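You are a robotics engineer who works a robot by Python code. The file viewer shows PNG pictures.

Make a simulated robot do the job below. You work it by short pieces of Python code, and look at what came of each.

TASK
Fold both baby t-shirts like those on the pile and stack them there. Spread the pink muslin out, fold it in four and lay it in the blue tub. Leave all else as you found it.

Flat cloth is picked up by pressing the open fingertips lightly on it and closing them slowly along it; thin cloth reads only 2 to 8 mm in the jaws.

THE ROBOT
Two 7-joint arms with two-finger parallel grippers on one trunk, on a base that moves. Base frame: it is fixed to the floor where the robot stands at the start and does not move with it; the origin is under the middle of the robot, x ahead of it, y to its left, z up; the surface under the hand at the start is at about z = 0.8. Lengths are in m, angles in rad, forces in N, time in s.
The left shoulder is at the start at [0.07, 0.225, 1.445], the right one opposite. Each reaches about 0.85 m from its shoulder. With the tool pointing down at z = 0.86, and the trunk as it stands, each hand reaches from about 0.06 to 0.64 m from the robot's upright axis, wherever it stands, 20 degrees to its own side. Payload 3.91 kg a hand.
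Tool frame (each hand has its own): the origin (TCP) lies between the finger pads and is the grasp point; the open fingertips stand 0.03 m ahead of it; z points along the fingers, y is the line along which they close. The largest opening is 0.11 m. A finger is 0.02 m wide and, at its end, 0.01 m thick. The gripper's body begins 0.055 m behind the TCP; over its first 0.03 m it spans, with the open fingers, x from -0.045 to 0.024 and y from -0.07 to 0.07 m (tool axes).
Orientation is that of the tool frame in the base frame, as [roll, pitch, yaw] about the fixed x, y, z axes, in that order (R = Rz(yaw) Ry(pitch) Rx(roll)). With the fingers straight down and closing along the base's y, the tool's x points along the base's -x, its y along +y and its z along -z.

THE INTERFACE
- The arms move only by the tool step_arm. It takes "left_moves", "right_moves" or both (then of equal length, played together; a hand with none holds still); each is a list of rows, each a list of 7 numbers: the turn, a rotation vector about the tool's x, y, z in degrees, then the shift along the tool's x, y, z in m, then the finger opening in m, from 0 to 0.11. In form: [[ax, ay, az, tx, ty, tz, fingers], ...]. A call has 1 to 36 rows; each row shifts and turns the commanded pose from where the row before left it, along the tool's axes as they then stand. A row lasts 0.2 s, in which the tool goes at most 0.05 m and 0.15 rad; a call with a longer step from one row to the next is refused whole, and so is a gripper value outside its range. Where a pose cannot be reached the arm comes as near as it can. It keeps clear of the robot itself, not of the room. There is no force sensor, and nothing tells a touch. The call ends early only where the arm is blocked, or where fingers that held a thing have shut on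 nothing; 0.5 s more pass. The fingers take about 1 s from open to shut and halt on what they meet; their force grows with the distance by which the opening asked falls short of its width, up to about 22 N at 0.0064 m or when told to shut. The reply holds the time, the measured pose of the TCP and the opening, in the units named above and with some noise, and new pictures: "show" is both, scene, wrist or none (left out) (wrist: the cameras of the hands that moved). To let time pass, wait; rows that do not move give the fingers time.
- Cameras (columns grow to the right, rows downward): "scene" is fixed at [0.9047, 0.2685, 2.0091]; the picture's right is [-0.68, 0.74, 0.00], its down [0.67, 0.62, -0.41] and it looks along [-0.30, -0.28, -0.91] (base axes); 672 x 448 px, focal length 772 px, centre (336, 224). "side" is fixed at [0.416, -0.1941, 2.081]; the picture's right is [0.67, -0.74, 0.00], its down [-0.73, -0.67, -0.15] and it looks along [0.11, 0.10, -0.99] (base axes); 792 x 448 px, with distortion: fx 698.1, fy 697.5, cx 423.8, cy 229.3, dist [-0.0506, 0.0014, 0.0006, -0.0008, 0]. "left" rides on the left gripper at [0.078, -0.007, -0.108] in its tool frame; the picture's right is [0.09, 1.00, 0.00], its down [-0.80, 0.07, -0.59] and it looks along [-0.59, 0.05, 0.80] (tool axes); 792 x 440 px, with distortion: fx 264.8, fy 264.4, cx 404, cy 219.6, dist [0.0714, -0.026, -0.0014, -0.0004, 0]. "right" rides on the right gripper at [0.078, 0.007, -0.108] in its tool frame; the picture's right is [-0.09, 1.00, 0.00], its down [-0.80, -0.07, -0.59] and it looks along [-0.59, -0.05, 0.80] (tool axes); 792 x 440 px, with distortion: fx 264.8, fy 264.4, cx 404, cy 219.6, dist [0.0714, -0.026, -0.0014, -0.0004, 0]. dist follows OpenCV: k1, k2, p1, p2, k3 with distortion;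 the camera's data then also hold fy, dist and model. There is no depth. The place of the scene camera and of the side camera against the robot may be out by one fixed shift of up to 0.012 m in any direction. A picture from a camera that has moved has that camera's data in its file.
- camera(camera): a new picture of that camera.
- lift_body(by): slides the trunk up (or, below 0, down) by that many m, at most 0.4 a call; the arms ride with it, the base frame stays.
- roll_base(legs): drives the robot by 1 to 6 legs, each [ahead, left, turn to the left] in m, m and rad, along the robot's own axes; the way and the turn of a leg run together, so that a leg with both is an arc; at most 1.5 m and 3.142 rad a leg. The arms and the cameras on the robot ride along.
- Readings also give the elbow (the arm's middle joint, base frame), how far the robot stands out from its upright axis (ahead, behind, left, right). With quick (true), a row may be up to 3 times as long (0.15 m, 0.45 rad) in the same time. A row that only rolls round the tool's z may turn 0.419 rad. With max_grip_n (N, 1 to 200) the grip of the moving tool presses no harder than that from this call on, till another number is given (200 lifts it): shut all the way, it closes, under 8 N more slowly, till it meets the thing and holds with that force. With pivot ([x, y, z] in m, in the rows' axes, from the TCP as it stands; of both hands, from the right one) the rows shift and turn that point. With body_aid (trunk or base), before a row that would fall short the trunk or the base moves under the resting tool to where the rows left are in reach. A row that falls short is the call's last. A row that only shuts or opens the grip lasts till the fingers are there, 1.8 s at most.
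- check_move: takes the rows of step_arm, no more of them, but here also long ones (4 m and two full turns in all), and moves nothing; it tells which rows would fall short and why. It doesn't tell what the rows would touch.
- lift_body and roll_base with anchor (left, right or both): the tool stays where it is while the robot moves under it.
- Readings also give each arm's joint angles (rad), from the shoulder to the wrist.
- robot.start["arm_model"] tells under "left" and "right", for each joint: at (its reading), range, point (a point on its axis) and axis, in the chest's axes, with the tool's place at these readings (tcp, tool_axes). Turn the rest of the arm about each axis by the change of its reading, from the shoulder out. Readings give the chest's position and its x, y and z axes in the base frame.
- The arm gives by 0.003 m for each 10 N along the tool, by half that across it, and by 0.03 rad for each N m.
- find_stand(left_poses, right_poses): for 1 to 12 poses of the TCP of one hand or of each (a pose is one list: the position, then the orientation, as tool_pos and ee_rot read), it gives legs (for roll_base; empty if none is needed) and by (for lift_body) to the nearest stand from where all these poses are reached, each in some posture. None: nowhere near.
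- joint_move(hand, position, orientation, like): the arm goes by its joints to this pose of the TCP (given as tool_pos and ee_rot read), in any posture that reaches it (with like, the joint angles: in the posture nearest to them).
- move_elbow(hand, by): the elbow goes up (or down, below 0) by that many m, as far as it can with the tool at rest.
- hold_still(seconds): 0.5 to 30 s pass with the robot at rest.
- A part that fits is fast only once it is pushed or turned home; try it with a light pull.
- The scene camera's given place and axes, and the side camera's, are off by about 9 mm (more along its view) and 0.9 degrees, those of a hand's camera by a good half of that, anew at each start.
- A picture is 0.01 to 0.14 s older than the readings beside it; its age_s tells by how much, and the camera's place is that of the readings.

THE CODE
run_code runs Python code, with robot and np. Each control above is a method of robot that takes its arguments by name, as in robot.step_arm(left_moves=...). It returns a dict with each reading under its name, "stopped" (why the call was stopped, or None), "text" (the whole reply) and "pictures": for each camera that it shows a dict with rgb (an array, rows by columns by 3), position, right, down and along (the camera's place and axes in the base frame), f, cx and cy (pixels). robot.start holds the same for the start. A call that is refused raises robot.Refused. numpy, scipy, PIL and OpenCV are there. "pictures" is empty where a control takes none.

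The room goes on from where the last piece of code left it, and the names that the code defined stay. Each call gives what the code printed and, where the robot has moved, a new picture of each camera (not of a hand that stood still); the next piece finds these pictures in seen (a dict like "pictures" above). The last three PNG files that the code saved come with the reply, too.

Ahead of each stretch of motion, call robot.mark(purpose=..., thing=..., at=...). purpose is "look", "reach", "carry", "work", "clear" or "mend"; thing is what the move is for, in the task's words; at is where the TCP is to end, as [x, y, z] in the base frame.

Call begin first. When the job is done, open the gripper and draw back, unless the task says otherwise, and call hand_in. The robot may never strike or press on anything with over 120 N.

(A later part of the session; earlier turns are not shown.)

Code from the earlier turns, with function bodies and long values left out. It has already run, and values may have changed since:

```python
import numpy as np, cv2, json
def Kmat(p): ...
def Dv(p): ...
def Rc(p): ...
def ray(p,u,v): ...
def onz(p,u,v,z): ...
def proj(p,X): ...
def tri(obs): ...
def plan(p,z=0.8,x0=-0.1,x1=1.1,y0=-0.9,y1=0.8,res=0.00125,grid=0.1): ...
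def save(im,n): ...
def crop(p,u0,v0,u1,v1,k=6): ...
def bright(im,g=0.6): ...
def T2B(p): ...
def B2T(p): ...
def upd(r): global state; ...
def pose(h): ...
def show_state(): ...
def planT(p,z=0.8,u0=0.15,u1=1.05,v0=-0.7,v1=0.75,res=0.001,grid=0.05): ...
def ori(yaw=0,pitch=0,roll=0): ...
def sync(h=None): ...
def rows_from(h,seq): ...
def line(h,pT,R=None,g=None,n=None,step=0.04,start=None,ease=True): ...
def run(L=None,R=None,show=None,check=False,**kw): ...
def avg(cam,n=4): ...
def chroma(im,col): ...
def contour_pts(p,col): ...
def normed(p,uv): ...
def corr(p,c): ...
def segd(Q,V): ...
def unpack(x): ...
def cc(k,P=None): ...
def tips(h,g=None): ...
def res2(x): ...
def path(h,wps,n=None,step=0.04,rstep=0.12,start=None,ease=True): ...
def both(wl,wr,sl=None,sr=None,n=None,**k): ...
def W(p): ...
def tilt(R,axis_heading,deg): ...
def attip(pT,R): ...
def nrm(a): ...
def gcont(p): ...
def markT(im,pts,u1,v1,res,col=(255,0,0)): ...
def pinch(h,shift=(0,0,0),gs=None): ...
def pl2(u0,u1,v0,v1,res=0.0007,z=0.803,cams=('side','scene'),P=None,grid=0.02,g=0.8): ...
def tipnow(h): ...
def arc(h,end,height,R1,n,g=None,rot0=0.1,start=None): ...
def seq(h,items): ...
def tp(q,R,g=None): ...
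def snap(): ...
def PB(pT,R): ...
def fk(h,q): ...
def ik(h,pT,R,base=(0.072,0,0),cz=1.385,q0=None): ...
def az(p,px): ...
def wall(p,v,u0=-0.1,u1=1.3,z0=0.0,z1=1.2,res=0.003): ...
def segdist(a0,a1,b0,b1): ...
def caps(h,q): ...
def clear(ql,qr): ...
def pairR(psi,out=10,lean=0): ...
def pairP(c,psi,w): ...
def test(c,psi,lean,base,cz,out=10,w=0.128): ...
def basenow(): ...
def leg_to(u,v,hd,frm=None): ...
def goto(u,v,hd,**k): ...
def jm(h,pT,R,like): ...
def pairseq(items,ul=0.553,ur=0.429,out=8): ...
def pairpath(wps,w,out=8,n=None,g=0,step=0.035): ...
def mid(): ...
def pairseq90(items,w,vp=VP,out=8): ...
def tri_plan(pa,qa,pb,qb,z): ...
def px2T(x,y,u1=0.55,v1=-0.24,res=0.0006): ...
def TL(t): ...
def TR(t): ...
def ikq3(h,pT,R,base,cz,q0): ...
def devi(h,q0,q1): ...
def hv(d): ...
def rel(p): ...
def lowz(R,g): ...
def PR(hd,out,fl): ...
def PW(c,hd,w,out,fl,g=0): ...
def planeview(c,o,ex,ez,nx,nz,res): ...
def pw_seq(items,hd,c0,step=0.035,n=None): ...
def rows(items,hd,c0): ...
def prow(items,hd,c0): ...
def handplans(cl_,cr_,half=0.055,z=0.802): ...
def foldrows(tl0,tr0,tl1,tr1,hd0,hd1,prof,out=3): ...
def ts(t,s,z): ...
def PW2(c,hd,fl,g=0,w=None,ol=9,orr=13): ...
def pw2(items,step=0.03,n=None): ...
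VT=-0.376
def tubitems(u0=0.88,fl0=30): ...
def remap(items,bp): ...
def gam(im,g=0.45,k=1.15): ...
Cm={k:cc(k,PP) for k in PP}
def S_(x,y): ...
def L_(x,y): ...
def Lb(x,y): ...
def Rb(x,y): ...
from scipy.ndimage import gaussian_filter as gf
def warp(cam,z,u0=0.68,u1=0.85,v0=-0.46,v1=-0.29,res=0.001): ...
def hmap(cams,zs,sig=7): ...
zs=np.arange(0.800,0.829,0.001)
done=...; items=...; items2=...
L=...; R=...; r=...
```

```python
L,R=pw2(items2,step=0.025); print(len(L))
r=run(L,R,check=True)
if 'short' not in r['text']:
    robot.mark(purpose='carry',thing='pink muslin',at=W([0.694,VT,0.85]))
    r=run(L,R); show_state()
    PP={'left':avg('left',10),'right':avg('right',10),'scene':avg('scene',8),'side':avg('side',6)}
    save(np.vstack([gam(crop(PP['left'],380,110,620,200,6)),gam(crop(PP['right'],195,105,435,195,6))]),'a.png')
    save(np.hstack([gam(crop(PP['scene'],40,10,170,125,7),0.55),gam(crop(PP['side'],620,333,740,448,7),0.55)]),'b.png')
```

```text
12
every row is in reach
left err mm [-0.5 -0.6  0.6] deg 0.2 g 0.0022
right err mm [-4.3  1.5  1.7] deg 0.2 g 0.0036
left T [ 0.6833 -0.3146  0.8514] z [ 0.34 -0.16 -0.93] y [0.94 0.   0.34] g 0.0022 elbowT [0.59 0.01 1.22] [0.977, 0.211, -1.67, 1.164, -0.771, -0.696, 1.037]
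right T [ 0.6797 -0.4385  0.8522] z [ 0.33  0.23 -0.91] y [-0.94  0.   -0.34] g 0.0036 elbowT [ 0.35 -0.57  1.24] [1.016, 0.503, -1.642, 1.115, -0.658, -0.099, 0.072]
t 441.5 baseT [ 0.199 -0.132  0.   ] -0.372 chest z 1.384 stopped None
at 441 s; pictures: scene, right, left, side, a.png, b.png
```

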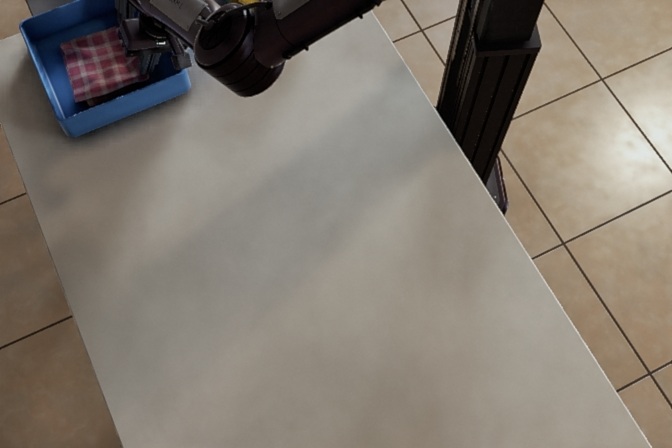

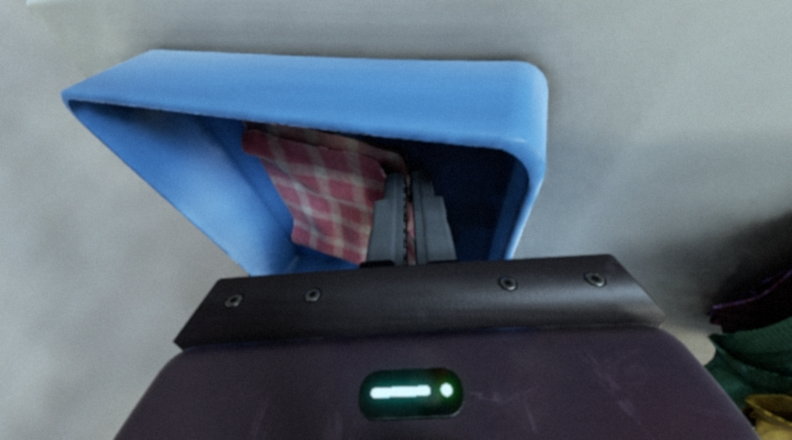

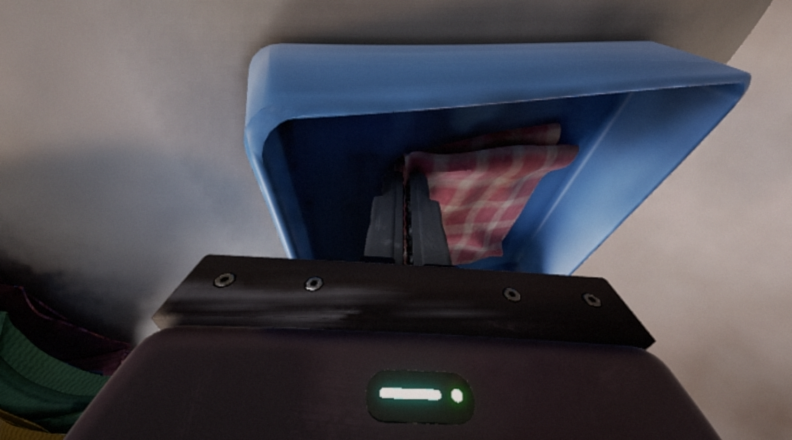

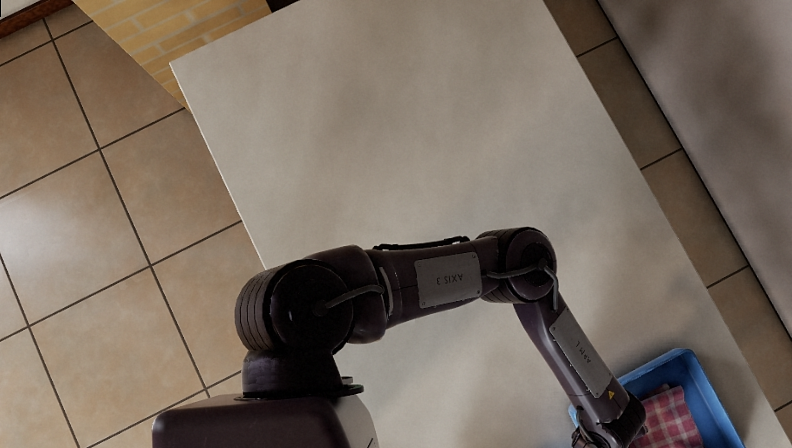

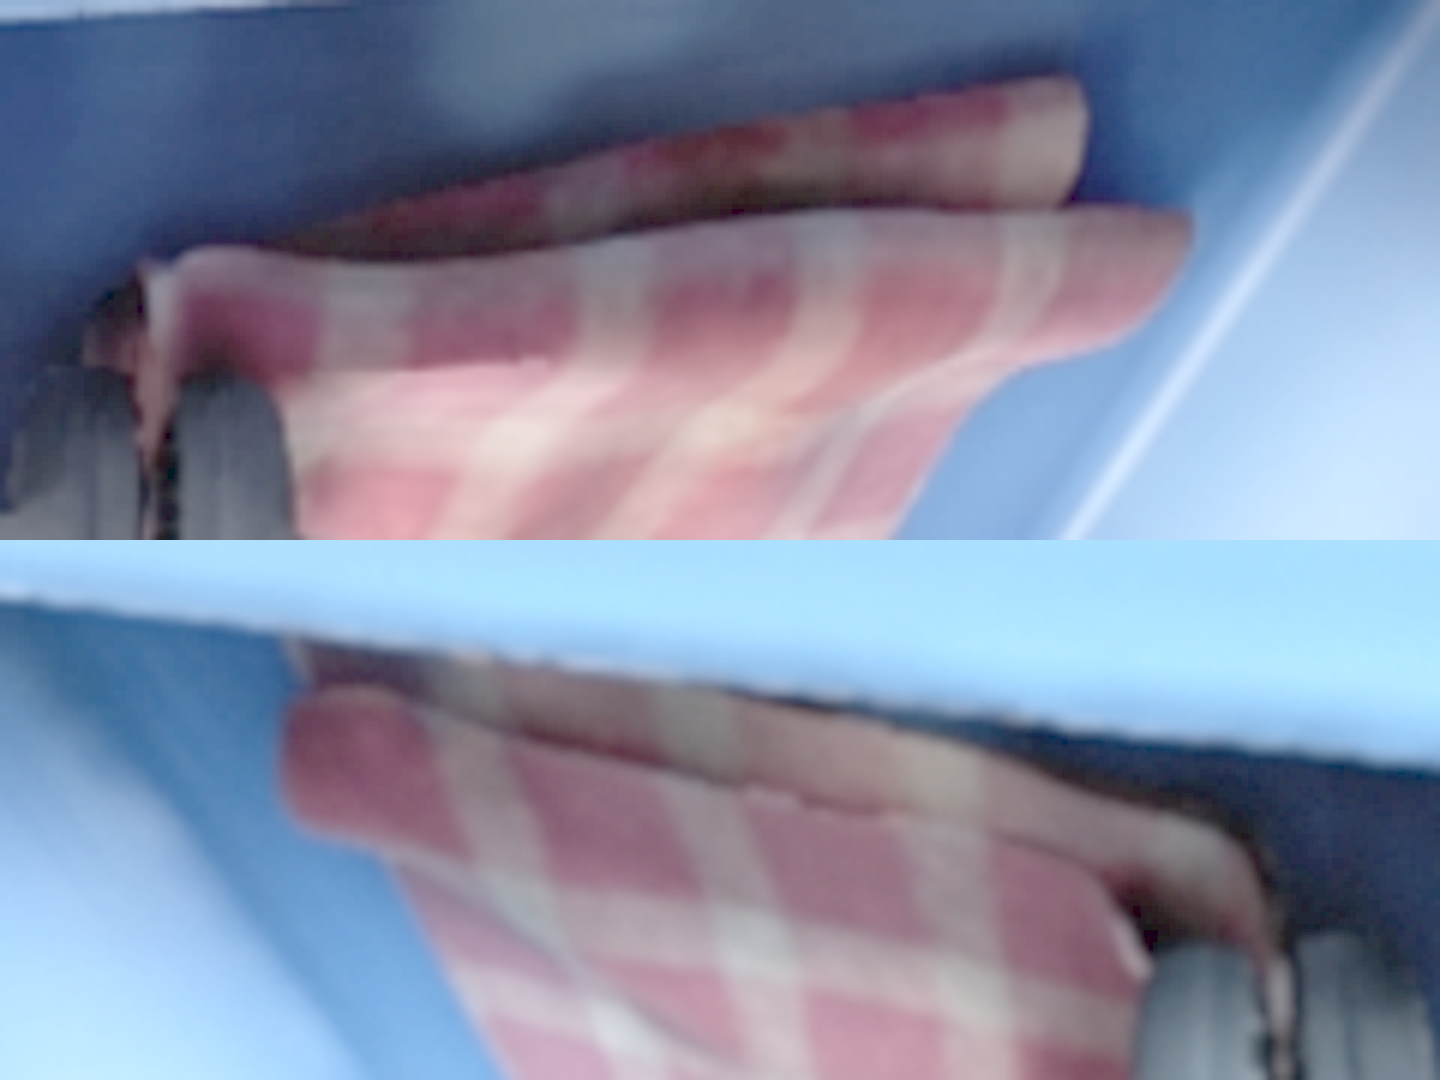

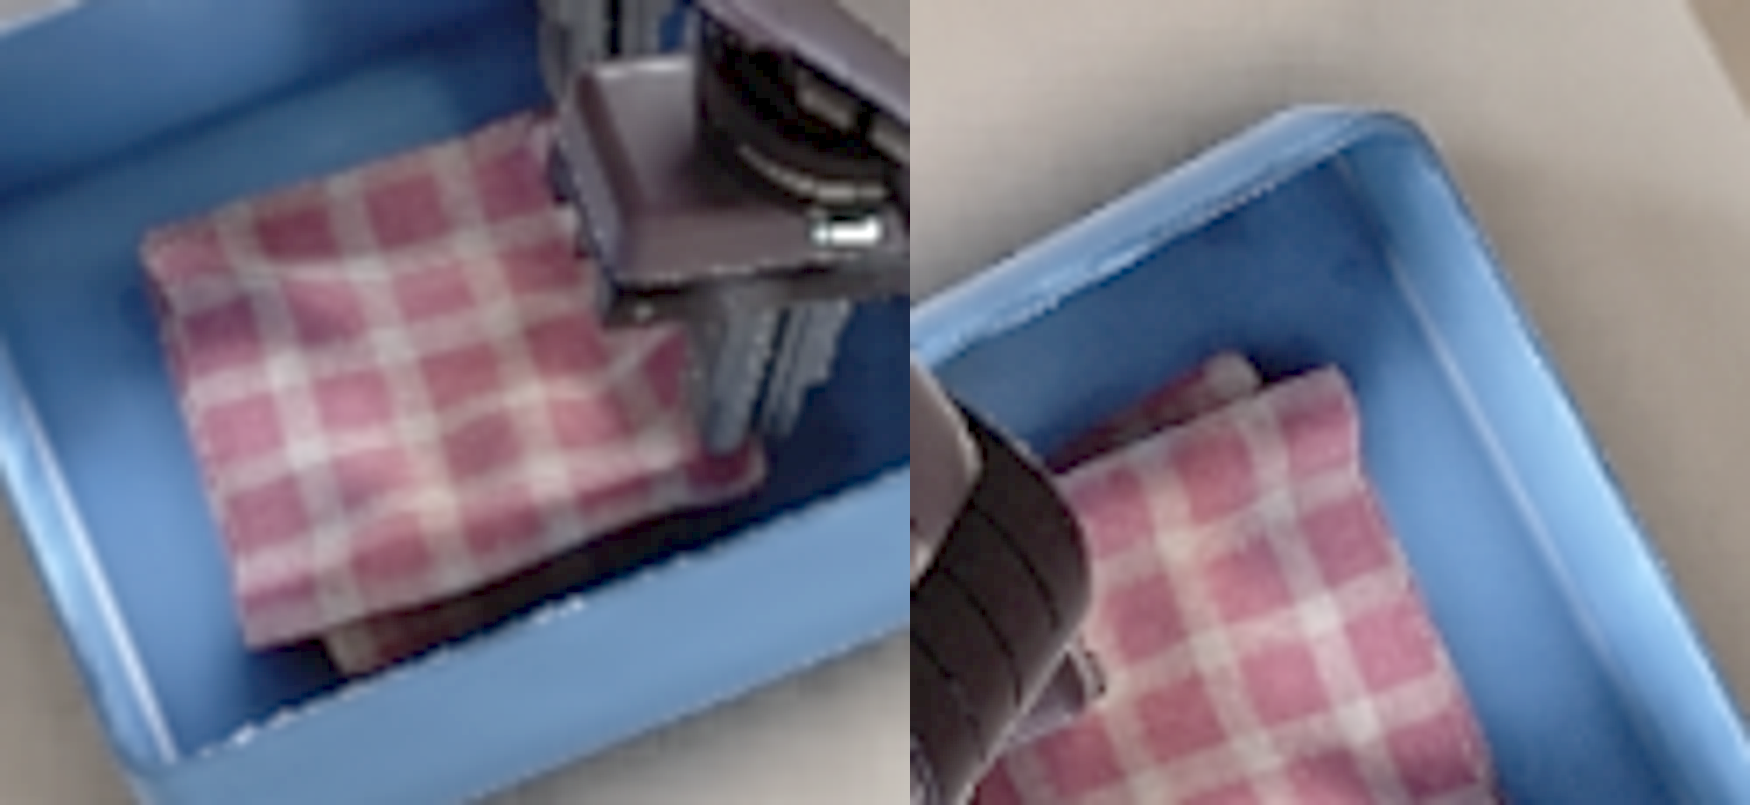

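```python
L=[];R=[]
for (u,z,fl,g) in [(0.694,0.821,21,0),(0.694,0.821,20,0.016),(0.693,0.821,16,0.018),(0.689,0.821,10,0.018),(0.684,0.822,5,0.018),(0.682,0.828,2,0.018),(0.682,0.845,2,0.02),(0.686,0.87,3,0.024),(0.695,0.90,4,0.035),(0.705,0.925,5,0.05)]:
    a,b=PW2([u,VT,z],0,fl,g); L.append((T2B(a[0]),a[1],a[2])); R.append((T2B(b[0]),b[1],b[2]))
r=run(L,R,check=True)
if 'short' not in r['text']:
    robot.mark(purpose='clear',thing='pink muslin',at=W([0.705,VT,0.955]))
    r=run(L,R); show_state()
    PP={'left':avg('left',10),'right':avg('right',10),'scene':avg('scene',8),'side':avg('side',6)}
    a=planT(cc('left',PP),0.81,0.62,0.89,-0.51,-0.24,0.0004,0.02); b=planT(cc('right',PP),0.81,0.62,0.89,-0.51,-0.24,0.0004,0.02)
    save(gam(np.hstack([a,b]),0.6),'a.png')
    save(np.hstack([gam(crop(PP['left'],350,70,560,230,4),0.55),gam(crop(PP['right'],250,70,460,230,4),0.55)]),'b.png')
```

```text
every row is in reach
left err mm [-0.7 -0.6 -0.5] deg 0.2 g 0.0497
right err mm [-4.2  1.7  1.9] deg 0.3 g 0.0502
left T [ 0.7017 -0.3146  0.954 ] z [ 0.09 -0.15 -0.98] y [1.   0.   0.09] g 0.0497 elbowT [0.61 0.01 1.26] [1.126, 0.25, -1.442, 1.192, -1.216, -0.436, 1.168]
right T [ 0.6982 -0.4383  0.956 ] z [ 0.09  0.23 -0.97] y [-1.    0.   -0.09] g 0.0502 elbowT [ 0.4  -0.55  1.29] [1.25, 0.382, -1.574, 1.007, -1.161, 0.014, 0.211]
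t 444.6 baseT [ 0.199 -0.132  0.   ] -0.372 chest z 1.3846 stopped None
at 445 s; pictures: scene, right, left, side, a.png, b.png
```

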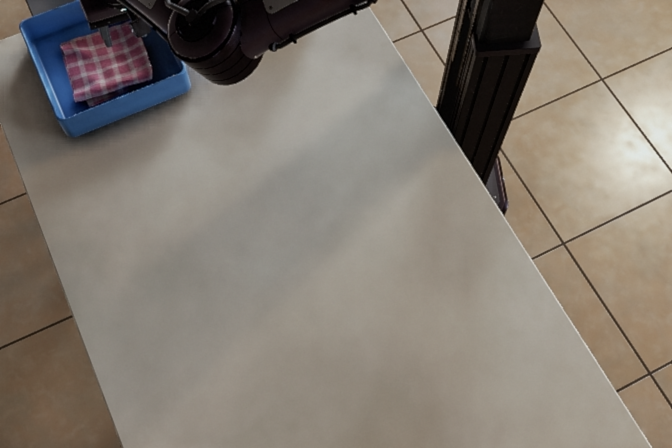

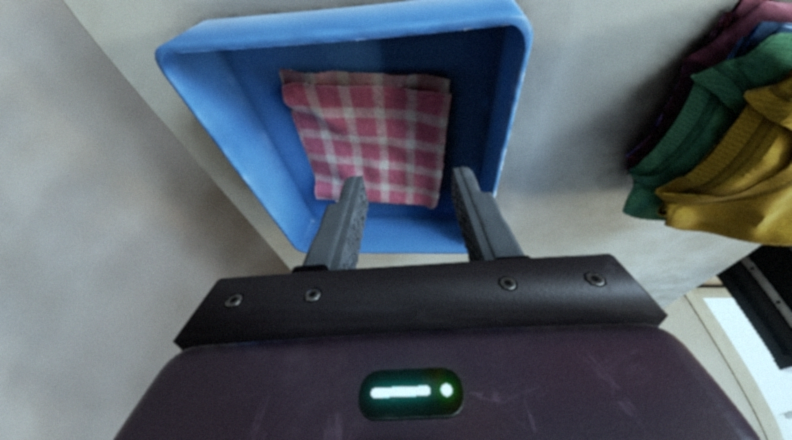

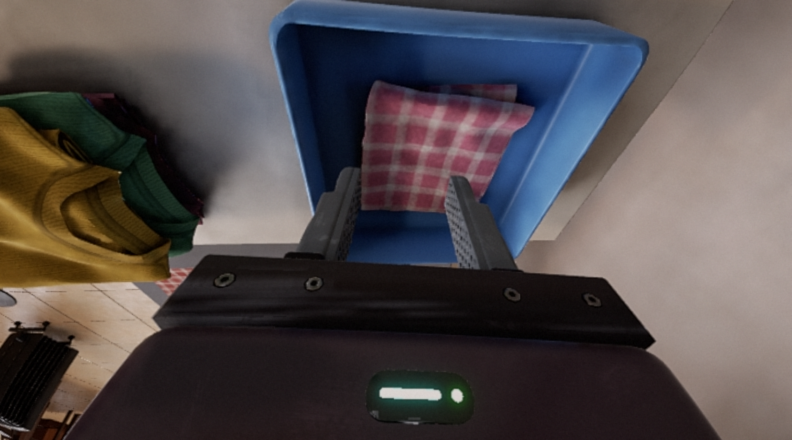

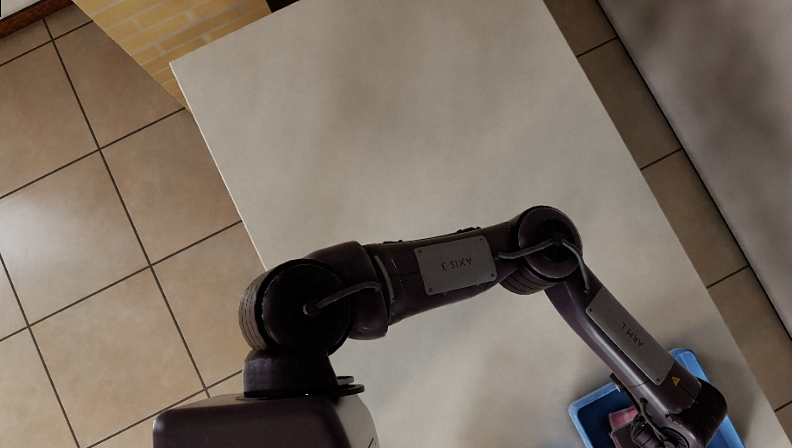

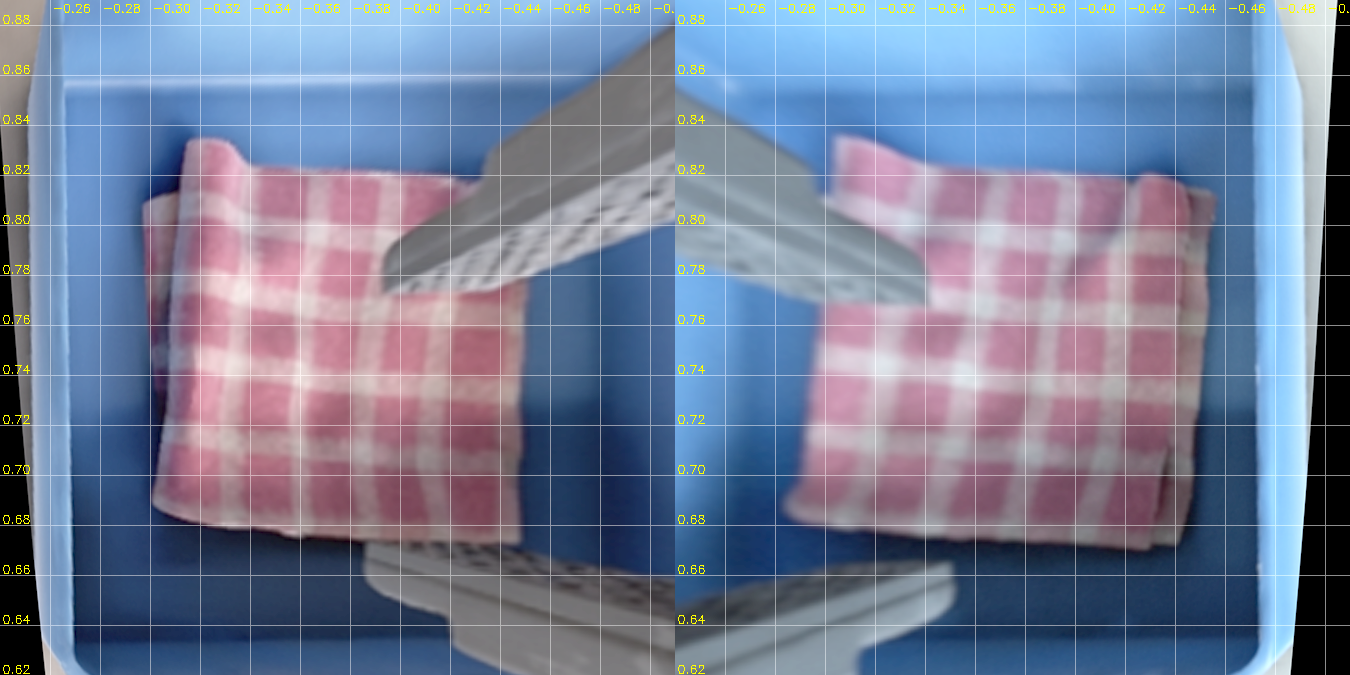

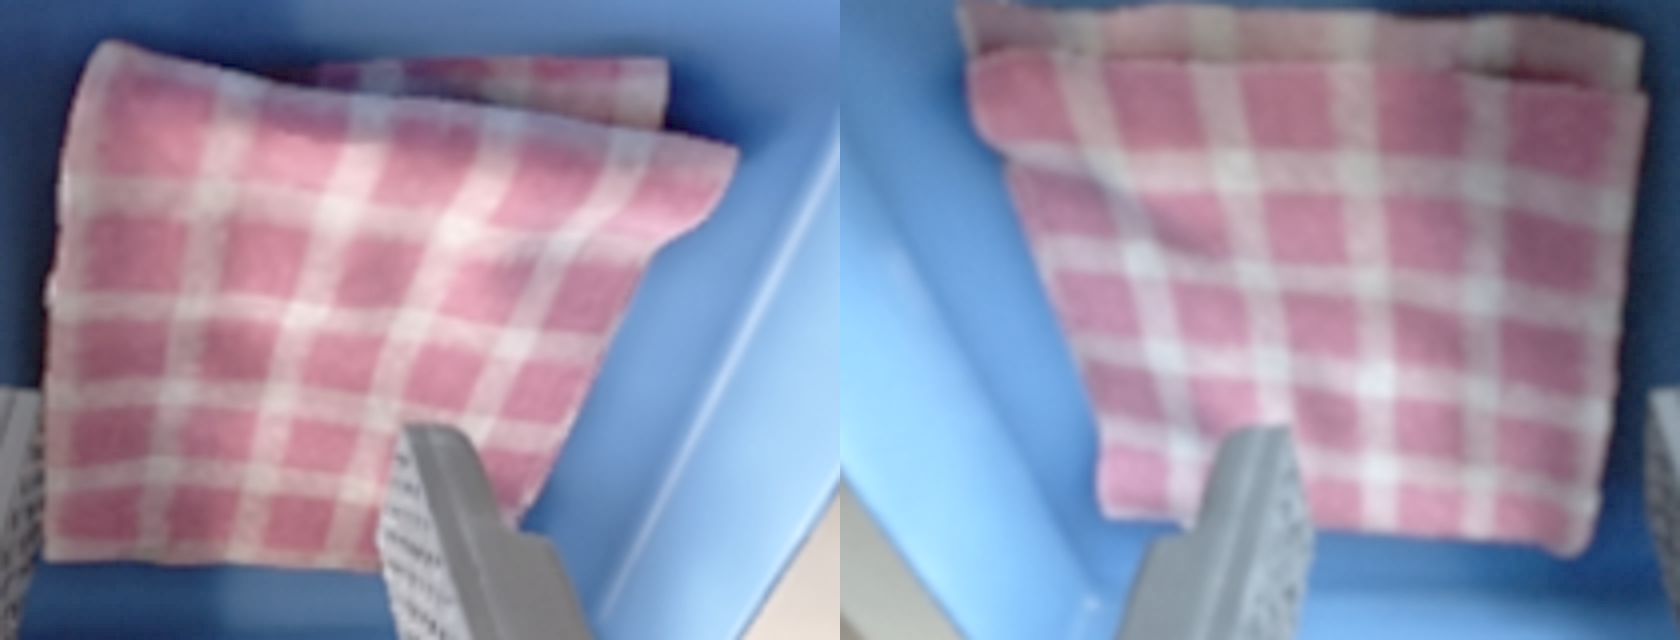

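```python
show_state()
a,b=PW2([0.62,-0.33,1.03],0,10,0.11,w=0.2)
L,R=both([a],[b])
print(len(L),len(R))
r=run(L,R,check=True)
print(r['text'])
```

```text
left T [ 0.7017 -0.3146  0.954 ] z [ 0.09 -0.15 -0.98] y [1.   0.   0.09] g 0.0497 elbowT [0.61 0.01 1.26] [1.126, 0.25, -1.442, 1.192, -1.216, -0.436, 1.168]
right T [ 0.6982 -0.4383  0.956 ] z [ 0.09  0.23 -0.97] y [-1.    0.   -0.09] g 0.0502 elbowT [ 0.4  -0.55  1.29] [1.25, 0.382, -1.574, 1.007, -1.161, 0.014, 0.211]
t 444.6 baseT [ 0.199 -0.132  0.   ] -0.372 chest z 1.3846 stopped None
5 5
every row is in reach
every row is in reach
at 445 s; pictures: scene, side
```

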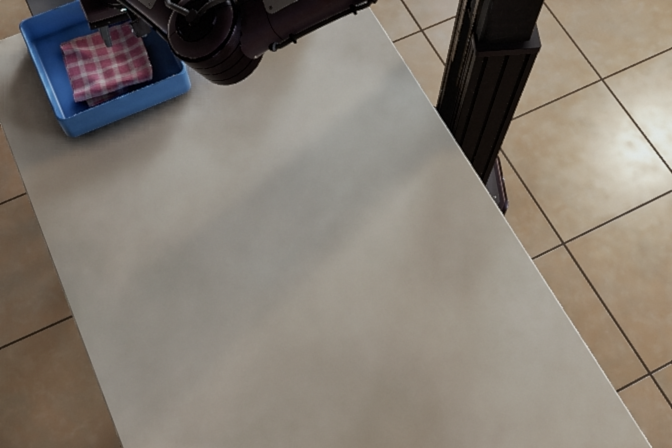

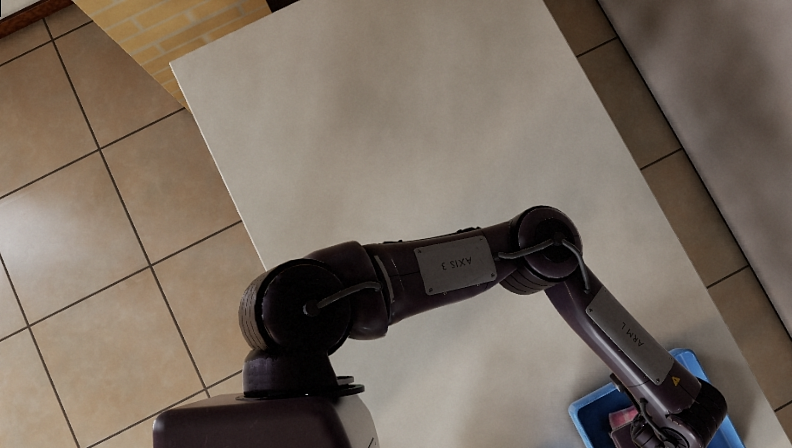

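```python
print(a,b)
robot.mark(purpose='clear',thing='pink muslin',at=W([0.615,-0.33,1.06]))
r=run(L,R)
print(r['text'][:600])
show_state()
```

```text
(array([ 0.61485469, -0.22530697,  1.05918049]), Rotation.from_matrix(array([[ 0.38408799,  0.91753674,  0.10296961],
                            [ 0.910353  , -0.35773263, -0.20804994],
                            [-0.15405787,  0.17364818, -0.97268314]])), 0.11) (array([ 0.61492407, -0.43674853,  1.05878702]), Rotation.from_matrix(array([[-0.31754708, -0.91753674,  0.23935365],
                            [-0.92200149,  0.35773263,  0.14812369],
                            [-0.22153354, -0.17364818, -0.95956719]])), 0.11)
left err mm [-1.2 -0.4 -0.3] deg 0.3 g 0.1099
right err mm [-5.1  1.2  1.8] deg 0.2 g 0.1099
t: 446.9
left_tool_pos: [0.4897, -0.4332, 1.0589]
left_ee_rot: [2.969, 0.155, 1.175]
left_grip_width: 0.1099
left_joint angles: [1.52, 0.557, -1.737, 2.007, -1.297, -0.325, 1.777]
left_elbow: [0.63, -0.149, 1.366]
right_tool_pos: [0.41, -0.6273, 1.0606]
right_ee_rot: [-2.96, 0.223, -1.899]
right_grip_width: 0.1099
right_joint angles: [1.318, 0.798, -1.45, 1.737, -1.267, -0.079, 0.496]
right_elbow: [0.06, -0.702, 1.329]
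left joints allow a turn about the tool's z of: [5.061, -1.222]
right joints allow a turn about the tool's z of: [2.443, -3.665]
trunk travel left (down, up): [-0.879, 0.061]
ro
left T [ 0.6136 -0.2257  1.0589] z [ 0.17 -0.16 -0.97] y [0.99 0.   0.17] g 0.1099 elbowT [0.64 0.09 1.37] [1.52, 0.557, -1.737, 2.007, -1.297, -0.325, 1.777]
right T [ 0.6099 -0.4355  1.0606] z [ 0.17  0.23 -0.96] y [-0.98 -0.   -0.18] g 0.1099 elbowT [ 0.31 -0.63  1.33] [1.318, 0.798, -1.45, 1.737, -1.267, -0.079, 0.496]
t 446.9 baseT [ 0.199 -0.132  0.   ] -0.372 chest z 1.3824 stopped None
at 447 s; pictures: scene, right, left, side
```

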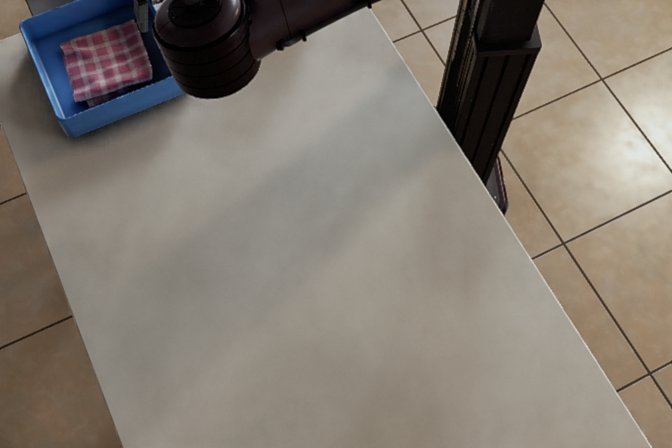

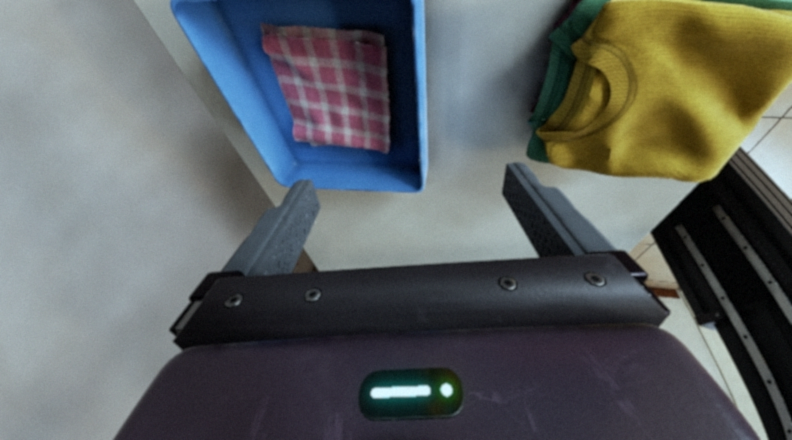

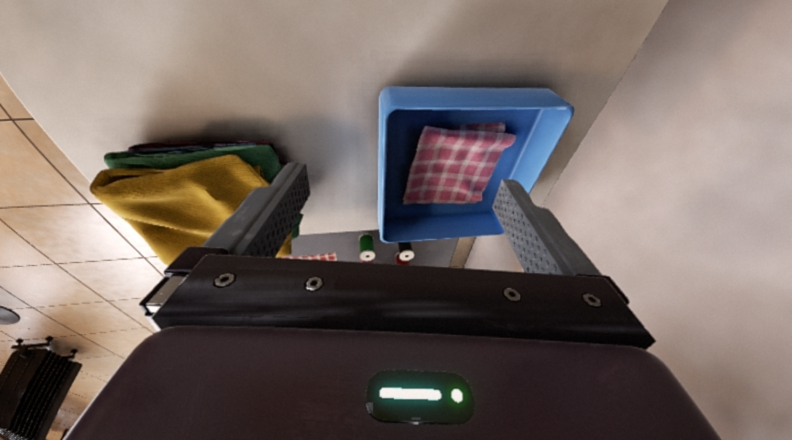

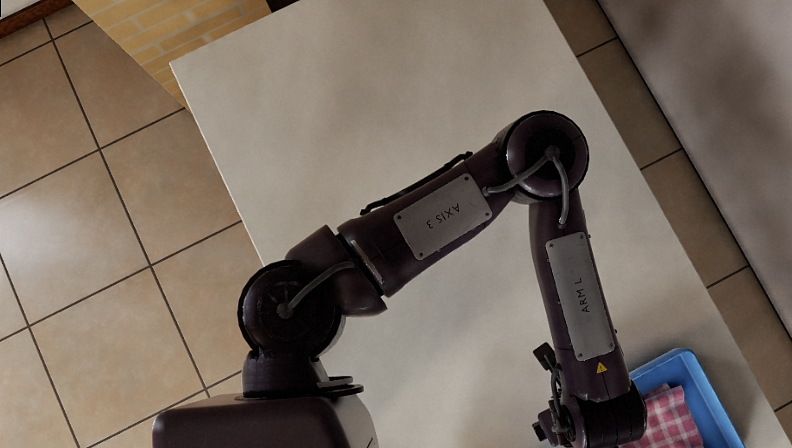

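Request:
hand_in()

```text
Handed in.
```

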